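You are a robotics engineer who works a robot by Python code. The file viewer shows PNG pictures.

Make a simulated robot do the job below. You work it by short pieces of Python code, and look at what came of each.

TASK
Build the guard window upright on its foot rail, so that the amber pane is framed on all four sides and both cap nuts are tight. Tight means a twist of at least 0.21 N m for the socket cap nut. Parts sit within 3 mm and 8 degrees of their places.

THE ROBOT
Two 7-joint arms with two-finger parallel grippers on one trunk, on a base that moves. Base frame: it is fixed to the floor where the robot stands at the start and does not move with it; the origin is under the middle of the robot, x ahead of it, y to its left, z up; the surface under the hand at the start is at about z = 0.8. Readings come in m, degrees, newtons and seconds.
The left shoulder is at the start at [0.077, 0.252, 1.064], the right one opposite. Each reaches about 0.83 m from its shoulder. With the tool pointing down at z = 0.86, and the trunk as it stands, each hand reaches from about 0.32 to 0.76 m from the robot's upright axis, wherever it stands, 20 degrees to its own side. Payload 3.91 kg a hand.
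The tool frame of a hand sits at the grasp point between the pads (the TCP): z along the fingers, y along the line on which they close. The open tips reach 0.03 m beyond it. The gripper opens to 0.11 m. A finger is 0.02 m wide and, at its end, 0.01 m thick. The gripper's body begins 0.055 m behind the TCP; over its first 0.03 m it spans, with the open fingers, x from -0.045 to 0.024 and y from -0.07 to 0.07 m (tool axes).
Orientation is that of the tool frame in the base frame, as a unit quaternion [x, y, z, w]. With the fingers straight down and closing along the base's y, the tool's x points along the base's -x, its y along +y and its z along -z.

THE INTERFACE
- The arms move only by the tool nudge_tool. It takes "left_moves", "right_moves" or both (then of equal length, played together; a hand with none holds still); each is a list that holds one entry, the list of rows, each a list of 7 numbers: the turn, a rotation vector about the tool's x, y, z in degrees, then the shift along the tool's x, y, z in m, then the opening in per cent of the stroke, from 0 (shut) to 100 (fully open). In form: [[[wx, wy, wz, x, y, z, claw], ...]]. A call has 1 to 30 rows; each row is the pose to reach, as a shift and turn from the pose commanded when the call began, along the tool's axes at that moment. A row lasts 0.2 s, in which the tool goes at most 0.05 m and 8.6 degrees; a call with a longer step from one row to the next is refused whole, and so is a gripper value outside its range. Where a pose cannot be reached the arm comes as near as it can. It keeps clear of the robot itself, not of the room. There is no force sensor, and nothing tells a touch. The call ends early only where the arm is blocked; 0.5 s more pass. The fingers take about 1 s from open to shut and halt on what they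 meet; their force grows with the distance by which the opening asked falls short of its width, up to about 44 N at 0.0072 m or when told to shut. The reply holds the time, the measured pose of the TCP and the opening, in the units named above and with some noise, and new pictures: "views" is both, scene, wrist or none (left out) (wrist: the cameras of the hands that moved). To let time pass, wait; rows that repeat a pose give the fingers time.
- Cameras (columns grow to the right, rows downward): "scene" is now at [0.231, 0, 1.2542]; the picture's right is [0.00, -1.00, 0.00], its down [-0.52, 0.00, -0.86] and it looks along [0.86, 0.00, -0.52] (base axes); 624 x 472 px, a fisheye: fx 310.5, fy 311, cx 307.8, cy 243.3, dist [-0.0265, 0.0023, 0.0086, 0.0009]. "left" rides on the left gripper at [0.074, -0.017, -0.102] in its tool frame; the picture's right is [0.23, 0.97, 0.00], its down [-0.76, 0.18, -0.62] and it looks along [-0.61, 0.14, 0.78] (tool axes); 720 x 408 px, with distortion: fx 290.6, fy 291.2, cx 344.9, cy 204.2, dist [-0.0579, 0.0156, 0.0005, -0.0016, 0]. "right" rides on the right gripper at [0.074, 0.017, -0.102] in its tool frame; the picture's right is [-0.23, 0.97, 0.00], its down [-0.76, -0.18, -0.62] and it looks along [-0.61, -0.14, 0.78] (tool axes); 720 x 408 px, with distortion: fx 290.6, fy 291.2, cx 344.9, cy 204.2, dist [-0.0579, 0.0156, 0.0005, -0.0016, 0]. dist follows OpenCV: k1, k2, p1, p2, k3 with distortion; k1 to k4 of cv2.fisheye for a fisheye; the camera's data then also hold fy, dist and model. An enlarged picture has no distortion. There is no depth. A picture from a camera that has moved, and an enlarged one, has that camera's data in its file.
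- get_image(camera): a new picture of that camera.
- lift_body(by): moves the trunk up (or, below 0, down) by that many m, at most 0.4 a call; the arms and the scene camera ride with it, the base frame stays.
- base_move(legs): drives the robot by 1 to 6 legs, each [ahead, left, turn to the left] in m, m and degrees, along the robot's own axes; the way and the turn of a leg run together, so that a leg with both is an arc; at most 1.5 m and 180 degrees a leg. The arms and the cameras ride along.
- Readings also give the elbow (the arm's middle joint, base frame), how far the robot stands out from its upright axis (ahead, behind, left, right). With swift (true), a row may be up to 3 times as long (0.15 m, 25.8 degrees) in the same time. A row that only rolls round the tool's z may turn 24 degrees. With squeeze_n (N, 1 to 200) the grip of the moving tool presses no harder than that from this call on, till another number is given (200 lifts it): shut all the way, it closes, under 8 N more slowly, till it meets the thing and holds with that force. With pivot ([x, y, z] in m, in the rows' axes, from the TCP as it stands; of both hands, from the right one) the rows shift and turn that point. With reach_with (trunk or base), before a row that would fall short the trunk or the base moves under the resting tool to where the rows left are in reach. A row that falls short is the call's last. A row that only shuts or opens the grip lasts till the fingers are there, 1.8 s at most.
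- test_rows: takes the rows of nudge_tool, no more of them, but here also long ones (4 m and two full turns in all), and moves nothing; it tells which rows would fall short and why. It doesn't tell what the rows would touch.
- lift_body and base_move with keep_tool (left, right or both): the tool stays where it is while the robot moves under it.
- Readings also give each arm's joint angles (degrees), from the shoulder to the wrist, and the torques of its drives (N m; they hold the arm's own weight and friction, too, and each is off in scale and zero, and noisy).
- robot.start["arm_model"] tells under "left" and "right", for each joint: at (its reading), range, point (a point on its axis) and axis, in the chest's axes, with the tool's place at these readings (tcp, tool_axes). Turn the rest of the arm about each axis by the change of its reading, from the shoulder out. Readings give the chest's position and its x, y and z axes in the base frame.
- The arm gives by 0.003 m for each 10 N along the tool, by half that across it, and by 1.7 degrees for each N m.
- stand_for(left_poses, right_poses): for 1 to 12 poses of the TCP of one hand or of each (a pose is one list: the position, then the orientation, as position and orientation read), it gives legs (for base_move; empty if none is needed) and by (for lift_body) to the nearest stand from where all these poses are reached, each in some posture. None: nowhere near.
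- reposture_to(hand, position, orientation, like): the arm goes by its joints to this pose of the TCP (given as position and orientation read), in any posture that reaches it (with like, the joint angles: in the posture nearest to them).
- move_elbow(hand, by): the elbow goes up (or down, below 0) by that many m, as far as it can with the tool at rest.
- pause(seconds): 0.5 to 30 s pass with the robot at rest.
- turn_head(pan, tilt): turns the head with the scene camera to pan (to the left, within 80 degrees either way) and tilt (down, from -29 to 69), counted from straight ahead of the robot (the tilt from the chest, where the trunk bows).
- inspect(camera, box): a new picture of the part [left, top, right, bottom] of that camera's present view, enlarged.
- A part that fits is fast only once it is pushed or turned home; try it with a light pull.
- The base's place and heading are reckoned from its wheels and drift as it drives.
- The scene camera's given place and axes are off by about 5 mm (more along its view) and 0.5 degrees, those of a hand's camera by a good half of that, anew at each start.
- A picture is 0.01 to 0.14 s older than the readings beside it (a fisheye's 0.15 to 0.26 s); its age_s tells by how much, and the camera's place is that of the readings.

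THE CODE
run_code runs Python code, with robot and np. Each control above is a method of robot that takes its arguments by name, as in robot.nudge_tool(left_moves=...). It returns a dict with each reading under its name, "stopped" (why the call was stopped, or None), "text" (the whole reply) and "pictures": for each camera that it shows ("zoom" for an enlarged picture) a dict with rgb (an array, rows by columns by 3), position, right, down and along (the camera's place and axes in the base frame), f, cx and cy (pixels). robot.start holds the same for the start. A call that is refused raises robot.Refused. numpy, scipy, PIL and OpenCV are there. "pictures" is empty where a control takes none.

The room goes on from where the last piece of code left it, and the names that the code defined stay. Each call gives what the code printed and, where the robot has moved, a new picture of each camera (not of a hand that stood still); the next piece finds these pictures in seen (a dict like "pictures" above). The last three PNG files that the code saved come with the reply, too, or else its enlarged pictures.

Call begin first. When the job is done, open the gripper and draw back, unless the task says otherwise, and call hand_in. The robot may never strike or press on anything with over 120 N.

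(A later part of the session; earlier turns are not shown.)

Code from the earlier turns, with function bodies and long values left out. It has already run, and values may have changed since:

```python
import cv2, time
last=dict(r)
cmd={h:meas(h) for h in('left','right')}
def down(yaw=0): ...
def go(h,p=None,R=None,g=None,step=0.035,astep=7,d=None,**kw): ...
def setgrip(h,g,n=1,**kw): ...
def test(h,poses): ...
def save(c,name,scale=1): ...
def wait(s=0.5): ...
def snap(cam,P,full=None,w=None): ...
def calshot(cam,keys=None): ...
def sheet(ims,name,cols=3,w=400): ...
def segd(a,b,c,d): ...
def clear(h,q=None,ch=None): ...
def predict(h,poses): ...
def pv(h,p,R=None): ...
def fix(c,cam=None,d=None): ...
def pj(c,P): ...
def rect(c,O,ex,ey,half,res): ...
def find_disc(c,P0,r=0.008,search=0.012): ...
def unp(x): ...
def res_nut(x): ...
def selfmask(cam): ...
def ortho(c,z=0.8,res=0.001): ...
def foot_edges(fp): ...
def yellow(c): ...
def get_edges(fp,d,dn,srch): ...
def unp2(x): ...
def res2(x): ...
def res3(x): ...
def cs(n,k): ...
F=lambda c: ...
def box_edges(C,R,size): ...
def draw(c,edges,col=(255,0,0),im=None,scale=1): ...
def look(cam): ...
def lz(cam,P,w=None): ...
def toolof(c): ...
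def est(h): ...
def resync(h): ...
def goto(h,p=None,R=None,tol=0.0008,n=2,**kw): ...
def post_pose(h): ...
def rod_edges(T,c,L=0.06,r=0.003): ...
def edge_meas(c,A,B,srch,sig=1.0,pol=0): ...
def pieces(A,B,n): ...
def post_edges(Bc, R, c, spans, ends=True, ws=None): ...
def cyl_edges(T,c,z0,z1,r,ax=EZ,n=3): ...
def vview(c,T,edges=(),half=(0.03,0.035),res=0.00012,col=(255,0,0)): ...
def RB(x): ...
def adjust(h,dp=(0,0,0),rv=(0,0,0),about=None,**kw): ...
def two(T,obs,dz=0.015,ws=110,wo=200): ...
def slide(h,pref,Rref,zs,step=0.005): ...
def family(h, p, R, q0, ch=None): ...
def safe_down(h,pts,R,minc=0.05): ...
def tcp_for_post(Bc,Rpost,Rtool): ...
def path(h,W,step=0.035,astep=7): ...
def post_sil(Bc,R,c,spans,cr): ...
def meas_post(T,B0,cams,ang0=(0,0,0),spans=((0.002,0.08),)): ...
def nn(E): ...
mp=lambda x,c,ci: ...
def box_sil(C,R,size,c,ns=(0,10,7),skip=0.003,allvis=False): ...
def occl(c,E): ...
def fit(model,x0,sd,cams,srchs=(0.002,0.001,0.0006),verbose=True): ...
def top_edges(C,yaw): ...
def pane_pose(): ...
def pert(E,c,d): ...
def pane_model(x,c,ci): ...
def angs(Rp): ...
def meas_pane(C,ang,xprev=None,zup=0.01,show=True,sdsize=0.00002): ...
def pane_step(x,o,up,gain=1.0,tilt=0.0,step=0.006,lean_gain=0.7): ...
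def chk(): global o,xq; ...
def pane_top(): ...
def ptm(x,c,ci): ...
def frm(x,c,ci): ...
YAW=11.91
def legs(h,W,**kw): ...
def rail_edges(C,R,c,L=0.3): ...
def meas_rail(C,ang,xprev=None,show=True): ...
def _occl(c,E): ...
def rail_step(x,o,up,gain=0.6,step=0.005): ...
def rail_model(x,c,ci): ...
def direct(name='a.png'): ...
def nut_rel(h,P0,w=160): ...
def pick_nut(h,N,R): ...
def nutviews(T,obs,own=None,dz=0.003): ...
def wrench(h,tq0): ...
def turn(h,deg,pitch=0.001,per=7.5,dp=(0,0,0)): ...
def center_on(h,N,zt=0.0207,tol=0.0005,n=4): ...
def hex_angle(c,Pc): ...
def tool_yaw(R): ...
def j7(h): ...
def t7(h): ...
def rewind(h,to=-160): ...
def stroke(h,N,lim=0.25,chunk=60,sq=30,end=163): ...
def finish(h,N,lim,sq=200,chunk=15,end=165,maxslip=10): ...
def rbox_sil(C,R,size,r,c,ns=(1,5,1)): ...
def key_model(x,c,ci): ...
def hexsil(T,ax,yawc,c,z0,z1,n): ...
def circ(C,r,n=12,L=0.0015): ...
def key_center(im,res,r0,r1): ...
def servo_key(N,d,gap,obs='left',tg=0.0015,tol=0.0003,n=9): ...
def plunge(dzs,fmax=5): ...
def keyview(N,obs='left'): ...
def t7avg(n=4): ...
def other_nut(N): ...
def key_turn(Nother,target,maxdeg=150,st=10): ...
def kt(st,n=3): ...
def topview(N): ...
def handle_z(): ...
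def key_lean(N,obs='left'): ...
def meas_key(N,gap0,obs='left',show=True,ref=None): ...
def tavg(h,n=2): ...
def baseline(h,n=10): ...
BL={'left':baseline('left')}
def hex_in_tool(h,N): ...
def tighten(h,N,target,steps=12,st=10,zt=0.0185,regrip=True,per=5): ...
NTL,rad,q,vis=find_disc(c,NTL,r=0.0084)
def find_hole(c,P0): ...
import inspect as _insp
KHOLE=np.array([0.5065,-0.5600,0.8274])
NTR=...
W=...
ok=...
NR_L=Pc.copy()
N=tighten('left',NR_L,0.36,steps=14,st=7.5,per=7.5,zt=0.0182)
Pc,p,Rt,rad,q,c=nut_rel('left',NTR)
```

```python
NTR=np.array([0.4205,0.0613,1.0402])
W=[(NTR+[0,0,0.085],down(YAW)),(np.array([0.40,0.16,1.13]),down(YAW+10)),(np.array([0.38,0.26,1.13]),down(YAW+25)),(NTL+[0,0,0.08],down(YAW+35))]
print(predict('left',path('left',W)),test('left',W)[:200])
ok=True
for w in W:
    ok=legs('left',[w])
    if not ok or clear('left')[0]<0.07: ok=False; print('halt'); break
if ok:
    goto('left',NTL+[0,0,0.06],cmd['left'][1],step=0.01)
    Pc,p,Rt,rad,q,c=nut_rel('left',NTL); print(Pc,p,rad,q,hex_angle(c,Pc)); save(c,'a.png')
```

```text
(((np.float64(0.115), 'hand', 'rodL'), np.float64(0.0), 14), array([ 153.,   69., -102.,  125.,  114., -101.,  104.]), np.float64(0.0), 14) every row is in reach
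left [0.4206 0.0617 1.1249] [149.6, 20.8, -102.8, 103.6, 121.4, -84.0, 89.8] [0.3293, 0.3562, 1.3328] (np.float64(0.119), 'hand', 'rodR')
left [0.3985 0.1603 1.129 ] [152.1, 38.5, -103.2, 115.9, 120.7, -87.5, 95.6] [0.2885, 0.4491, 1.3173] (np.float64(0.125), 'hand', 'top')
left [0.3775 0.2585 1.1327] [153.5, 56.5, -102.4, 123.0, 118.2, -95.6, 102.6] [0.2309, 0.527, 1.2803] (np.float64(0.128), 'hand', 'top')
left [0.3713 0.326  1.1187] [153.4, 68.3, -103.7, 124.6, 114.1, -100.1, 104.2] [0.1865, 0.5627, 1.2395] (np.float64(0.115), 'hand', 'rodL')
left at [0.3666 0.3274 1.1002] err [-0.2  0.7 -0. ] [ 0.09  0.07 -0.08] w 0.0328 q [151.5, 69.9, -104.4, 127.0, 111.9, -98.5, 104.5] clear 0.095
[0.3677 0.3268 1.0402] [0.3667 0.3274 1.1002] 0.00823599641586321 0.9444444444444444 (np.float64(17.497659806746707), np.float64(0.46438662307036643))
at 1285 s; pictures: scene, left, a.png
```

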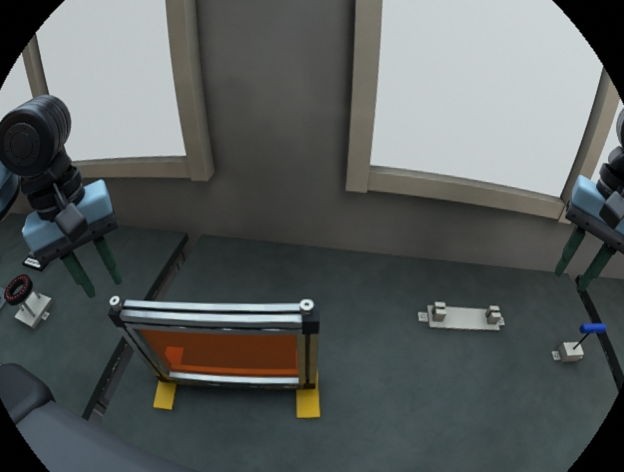

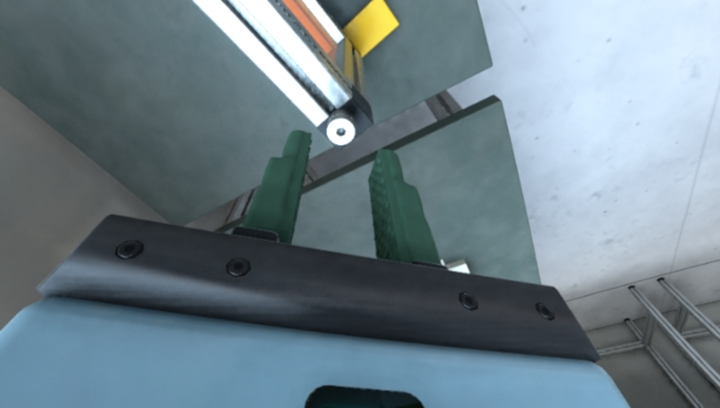

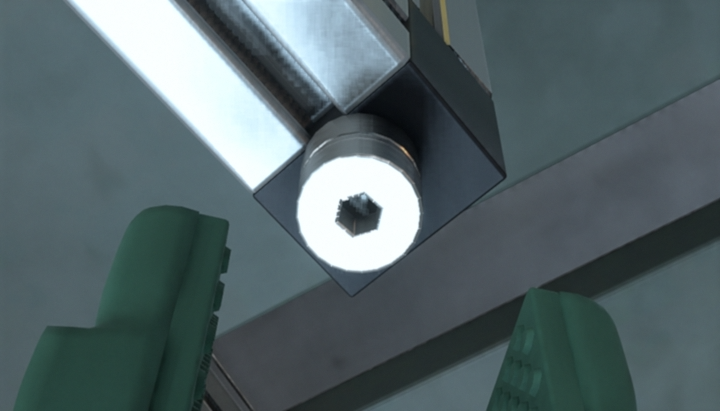

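```python
NTL=Pc.copy()
BL['left']=baseline('left',n=8); print(BL['left'][:,1:].mean(0))
N=tighten('left',NTL,0.38,steps=22,st=7.5,per=7.5,zt=0.0182)
print(clear('left'))
```

```text
[-0.0412 -0.0556]
left at [0.3669 0.3251 1.0618] err [-1.9 -1.9  1.4] [ 0.13  0.09 -0.04] w 0.0328 q [149.4, 70.8, -108.6, 129.8, 107.1, -93.8, 105.3] clear 0.057
 centred [ 0.   0.3 -0.7] nut [0.3683 0.327  1.0402] tilt 0.26
start hex 17.8 [-0.3 -0.1 18.9] -0.02
j7 -97.8 net 0.15 0.116 hex 17.8 0.45 nut turned 0.0 slip 7.3 off [-0.2 -0. ] w 0.016
j7 -90.4 net 0.28 0.176 hex 17.3 0.4 nut turned 0.5 slip 7.0 off [ 0.7 -0.1] w 0.0162
j7 -83.0 net 0.25 0.186 hex 17.0 0.4 nut turned 0.8 slip 7.2 off [ 0.5 -0.1] w 0.0159
j7 -75.5 net 0.16 0.076 hex 16.5 0.39 nut turned 1.3 slip 7.0 off [ 1.  -0.2] w 0.0162
j7 -68.1 net 0.23 0.166 hex 15.7 0.4 nut turned 2.2 slip 6.6 off [ 0.4 -0.1] w 0.0158
j7 -60.4 net 0.15 0.111 hex 15.3 0.35 nut turned 2.5 slip 7.4 off [-0.1  0.1] w 0.0159
j7 -53.0 net 0.25 0.231 hex 15.1 0.33 nut turned 2.8 slip 7.3 off [-0.   0.1] w 0.0159
j7 -45.7 net 0.24 0.196 hex 15.0 0.34 nut turned 2.8 slip 7.3 off [-0.4  0.1] w 0.016
j7 -37.9 net 0.17 0.131 hex 14.4 0.33 nut turned 3.5 slip 7.1 off [-0.8  0.1] w 0.016
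j7 -30.9 net 0.22 0.121 hex 13.4 0.31 nut turned 4.4 slip 6.2 off [-0.7  0.2] w 0.0159
j7 -23.5 net 0.29 0.236 hex 13.7 0.36 nut turned 4.1 slip 7.8 off [0.1 0.1] w 0.0159
j7 -16.0 net 0.27 0.226 hex 12.7 0.39 nut turned 5.1 slip 6.7 off [ 0.8 -0.1] w 0.016
j7 -8.5 net 0.26 0.206 hex 14.4 0.45 nut turned 3.4 slip 9.1 off [ 1.4 -0.2] w 0.0163
j7 -0.7 net 0.2 0.141 hex 13.4 0.53 nut turned 4.4 slip 6.7 off [ 0.2 -0.1] w 0.0159
j7 6.4 net 0.18 0.116 hex 13.6 0.53 nut turned 4.3 slip 7.3 off [ 0.3 -0. ] w 0.0159
j7 13.8 net 0.16 0.081 hex 12.6 0.54 nut turned 5.2 slip 6.6 off [-0.1 -0.1] w 0.0158
j7 21.7 net 0.11 0.111 hex 12.8 0.51 nut turned 5.0 slip 8.0 off [-0.9  0.1] w 0.0155
j7 28.7 net 0.29 0.246 hex 11.9 0.48 nut turned 6.0 slip 6.0 off [-0.8  0.2] w 0.0155
j7 36.2 net 0.28 0.191 hex 11.3 0.44 nut turned 6.5 slip 7.2 off [-0.6  0.3] w 0.0159
j7 43.6 net 0.3 0.236 hex 10.6 0.46 nut turned 7.2 slip 6.8 off [-0.   0.1] w 0.0157
j7 51.2 net 0.26 0.216 hex 10.5 0.47 nut turned 7.3 slip 7.6 off [0.1 0.2] w 0.0158
j7 58.6 net 0.15 0.101 hex 9.6 0.37 nut turned 8.2 slip 6.6 off [0.3 0.5] w 0.0157
(np.float64(0.055), 'hand', 'rodL')
at 1328 s; pictures: scene, left, a.png
```

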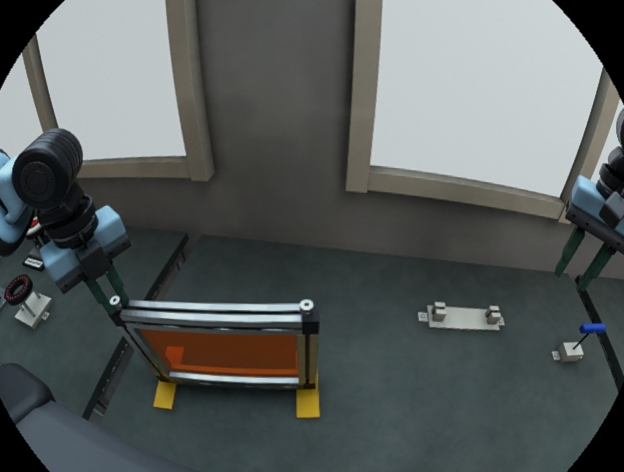

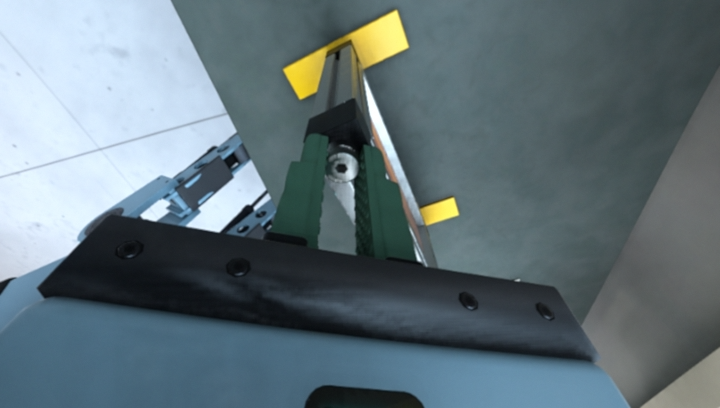

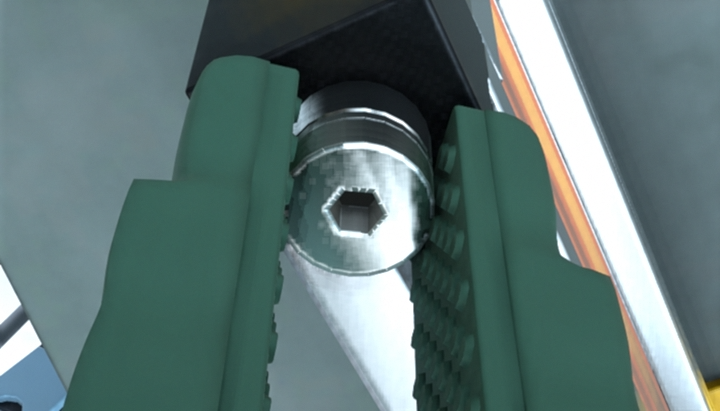

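```python
setgrip('left',0,squeeze_n=8,quiet=True); setgrip('left',30,n=3,quiet=True); wait()
go('left',d=[0,0,0.035],step=0.008,quiet=True); rewind('left',to=-60); resync('left'); print(j7('left'),clear('left'))
Pc,p,Rt,rad,q,c=nut_rel('left',NTL); print(Pc,rad,q,hex_angle(c,Pc))
go('left',d=[0,0,0.04],step=0.02,quiet=True)
legs('left',[(np.array([0.36,0.46,1.16]),cmd['left'][1])])
FL=NTL*[1,1,0]; FR=NTR*[1,1,0]
ims=[lz('scene',P,70)['rgb'] for P in (NTL-[0,0,0.02],NTR-[0,0,0.02],FL+[0,0,0.83],FR+[0,0,0.83])]
cv2.imwrite('a.png',cv2.cvtColor(np.vstack([np.hstack(ims[:2]),np.hstack(ims[2:])]),cv2.COLOR_RGB2BGR))
save(lz('scene',(FL+FR)/2+[0,0,0.94],250),'b.png')
```

```text
-60.2 (np.float64(0.089), 'hand', 'rodL')
[0.3679 0.3257 1.0402] 0.008243526261098666 0.9722222222222222 (np.float64(10.34658194987139), np.float64(0.4073643415817869))
left [0.3601 0.4619 1.1605] [162.3, 82.0, -105.2, 112.3, 109.3, -116.3, 35.0] [0.1187, 0.5929, 1.2039] (np.float64(0.195), 'hand', 'rodL')
at 1336 s; pictures: scene, left, a.png, b.png
```

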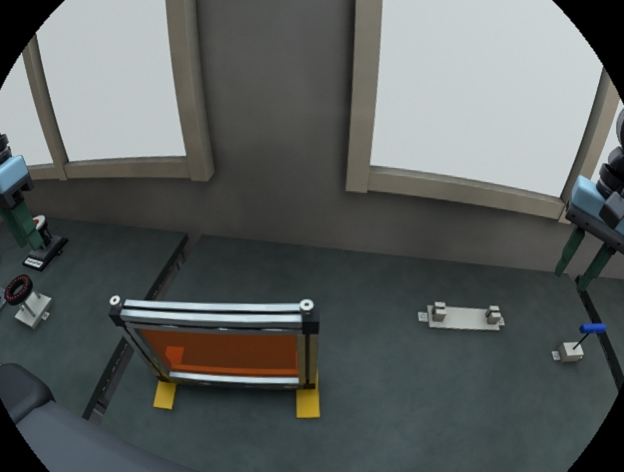

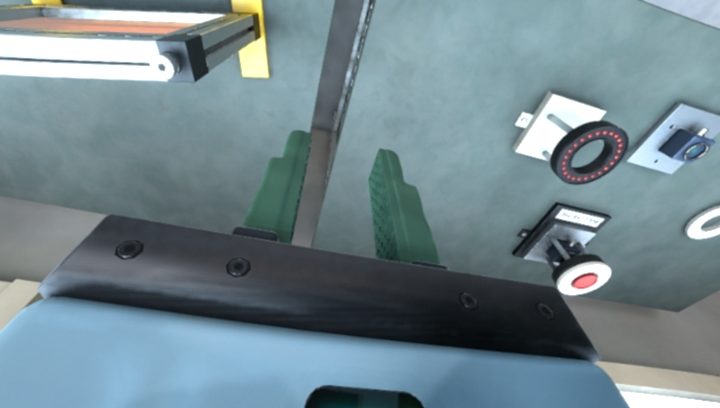

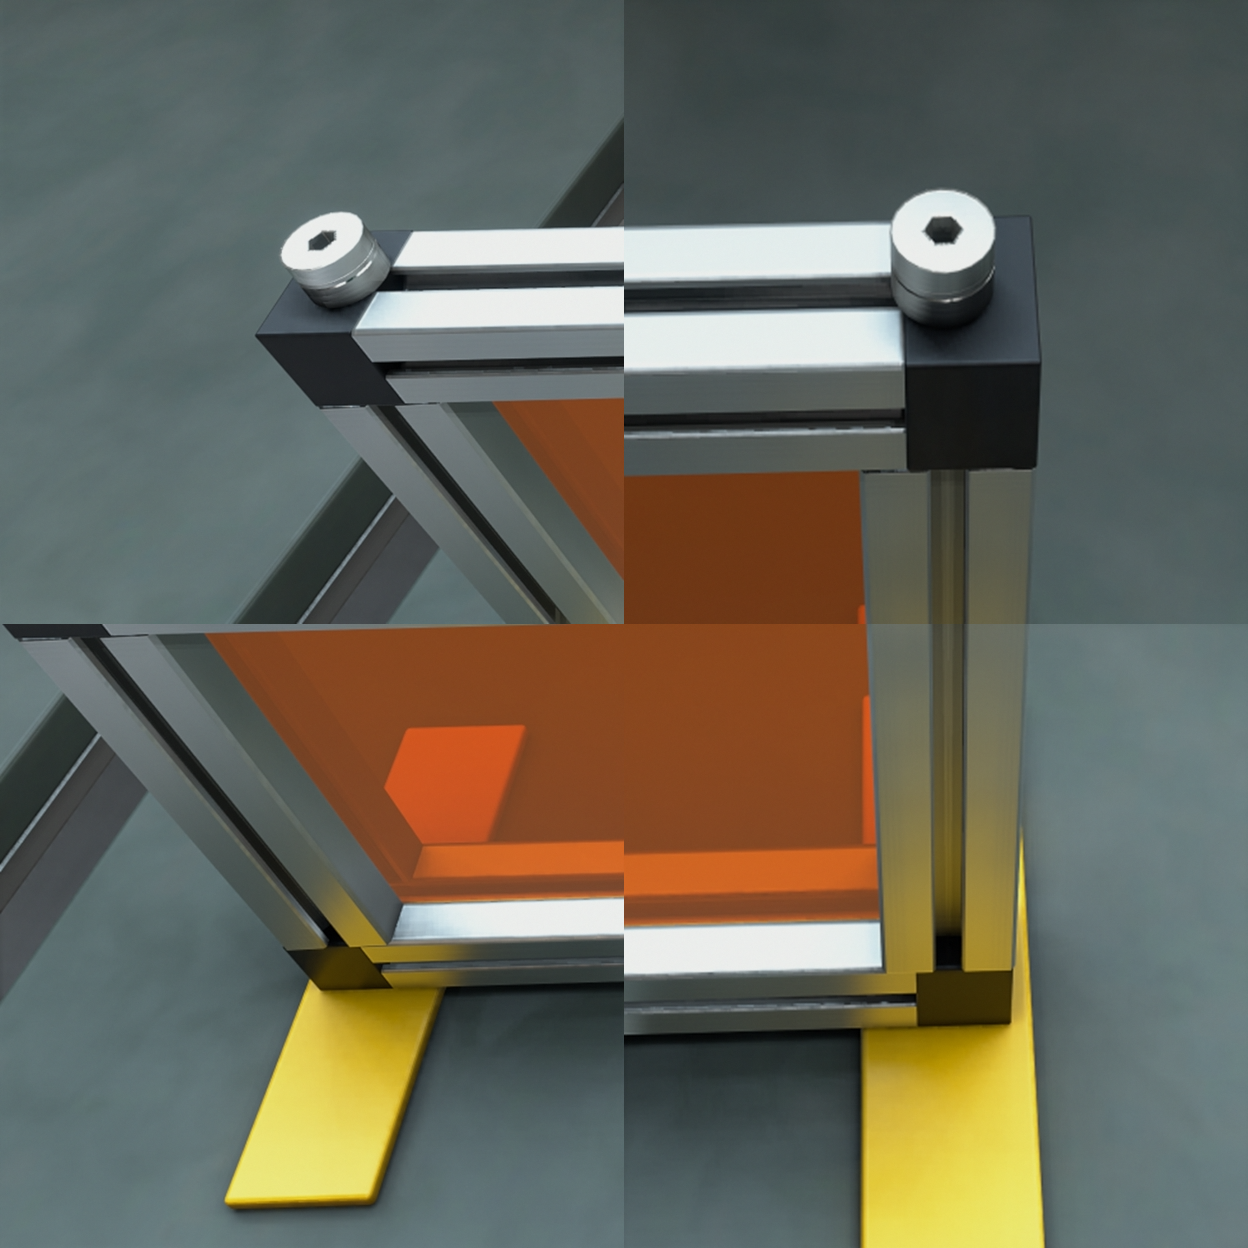

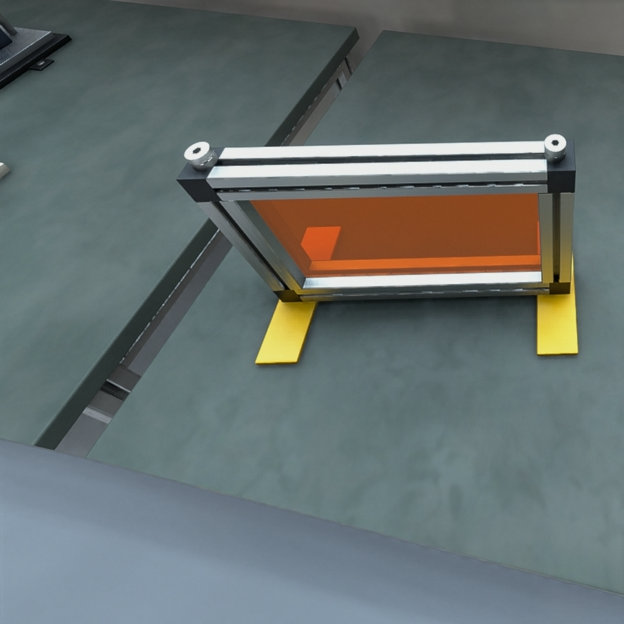

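```python
setgrip('left',100,n=3,squeeze_n=200,quiet=True); setgrip('right',100,n=3,squeeze_n=200,quiet=True)
resync('left'); resync('right')
legs('left',[(np.array([0.34,0.52,1.17]),cmd['left'][1])])
legs('right',[(np.array([0.40,-0.33,1.15]),cmd['right'][1])])
wait(3)
print(last['left_gripper_width'],last['right_gripper_width'])
for n,P in (('L',NTL),('R',NTR)):
    c=lz('scene',P,60); Pc,rad,q,_=find_disc(c,P,r=0.0084,search=0.008); print(n,Pc,round(rad,4),round(q,2))
save(np.hstack([lz('scene',(FL+FR)/2+[0,0,0.94],250)['rgb'],lz('scene',KHOLE+[0,0,0.04],90)['rgb']]),'a.png')
```

```text
left hand would fall short: row 1 (row 1: joint 1, 6 at its end (1 is at the shoulder); short by 0.062 m and 0.0 degrees; another posture of the arm reaches the last pose; with reach_with the robot looks for a place from which the rows are in reach)
right [ 0.3982 -0.3314  1.1498] [138.7, 67.3, -84.3, 114.5, -69.0, 110.6, -93.6] [0.1981, -0.5316, 1.2221] (np.float64(0.387), 'hand', 'rodR')
0.1101 0.1097
L [0.3679 0.3253 1.0402] 0.0083 0.75
R [0.4203 0.0609 1.0402] 0.0082 0.97
at 1343 s; pictures: scene, right, left, a.png
```

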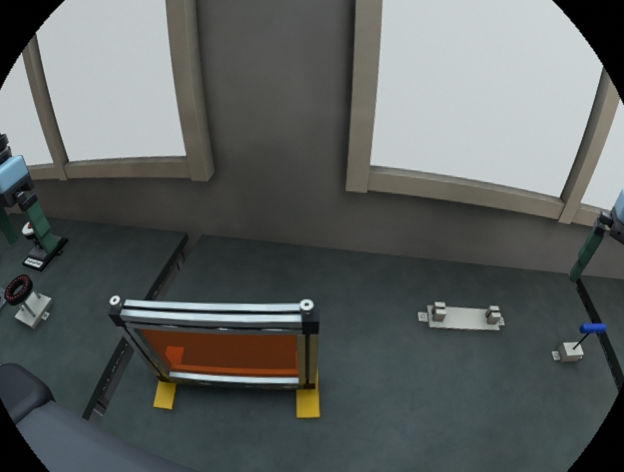

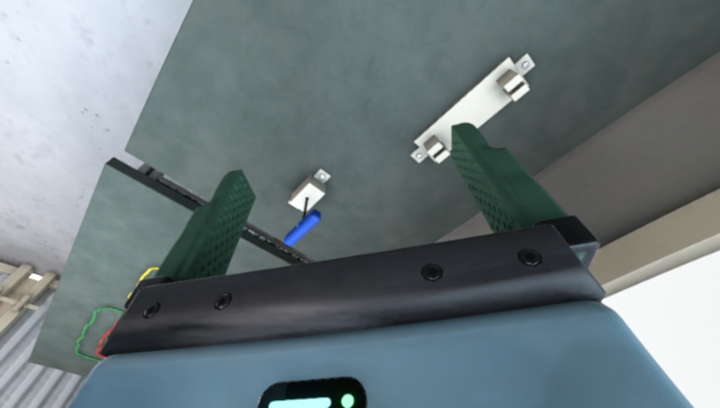

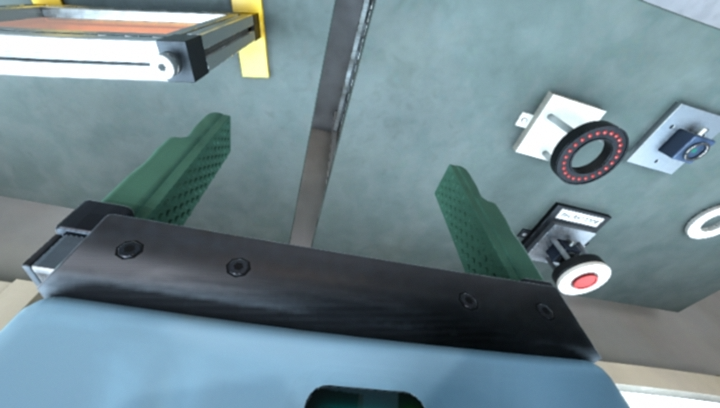

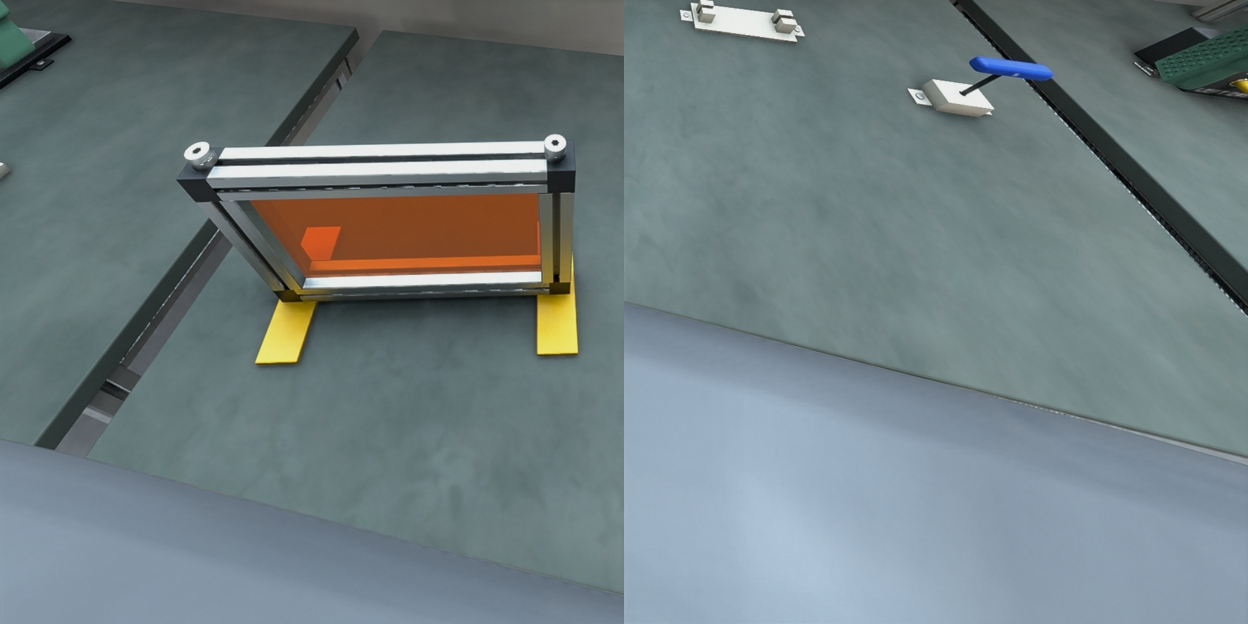

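Request:
hand_in()

```text
Handed in.
```

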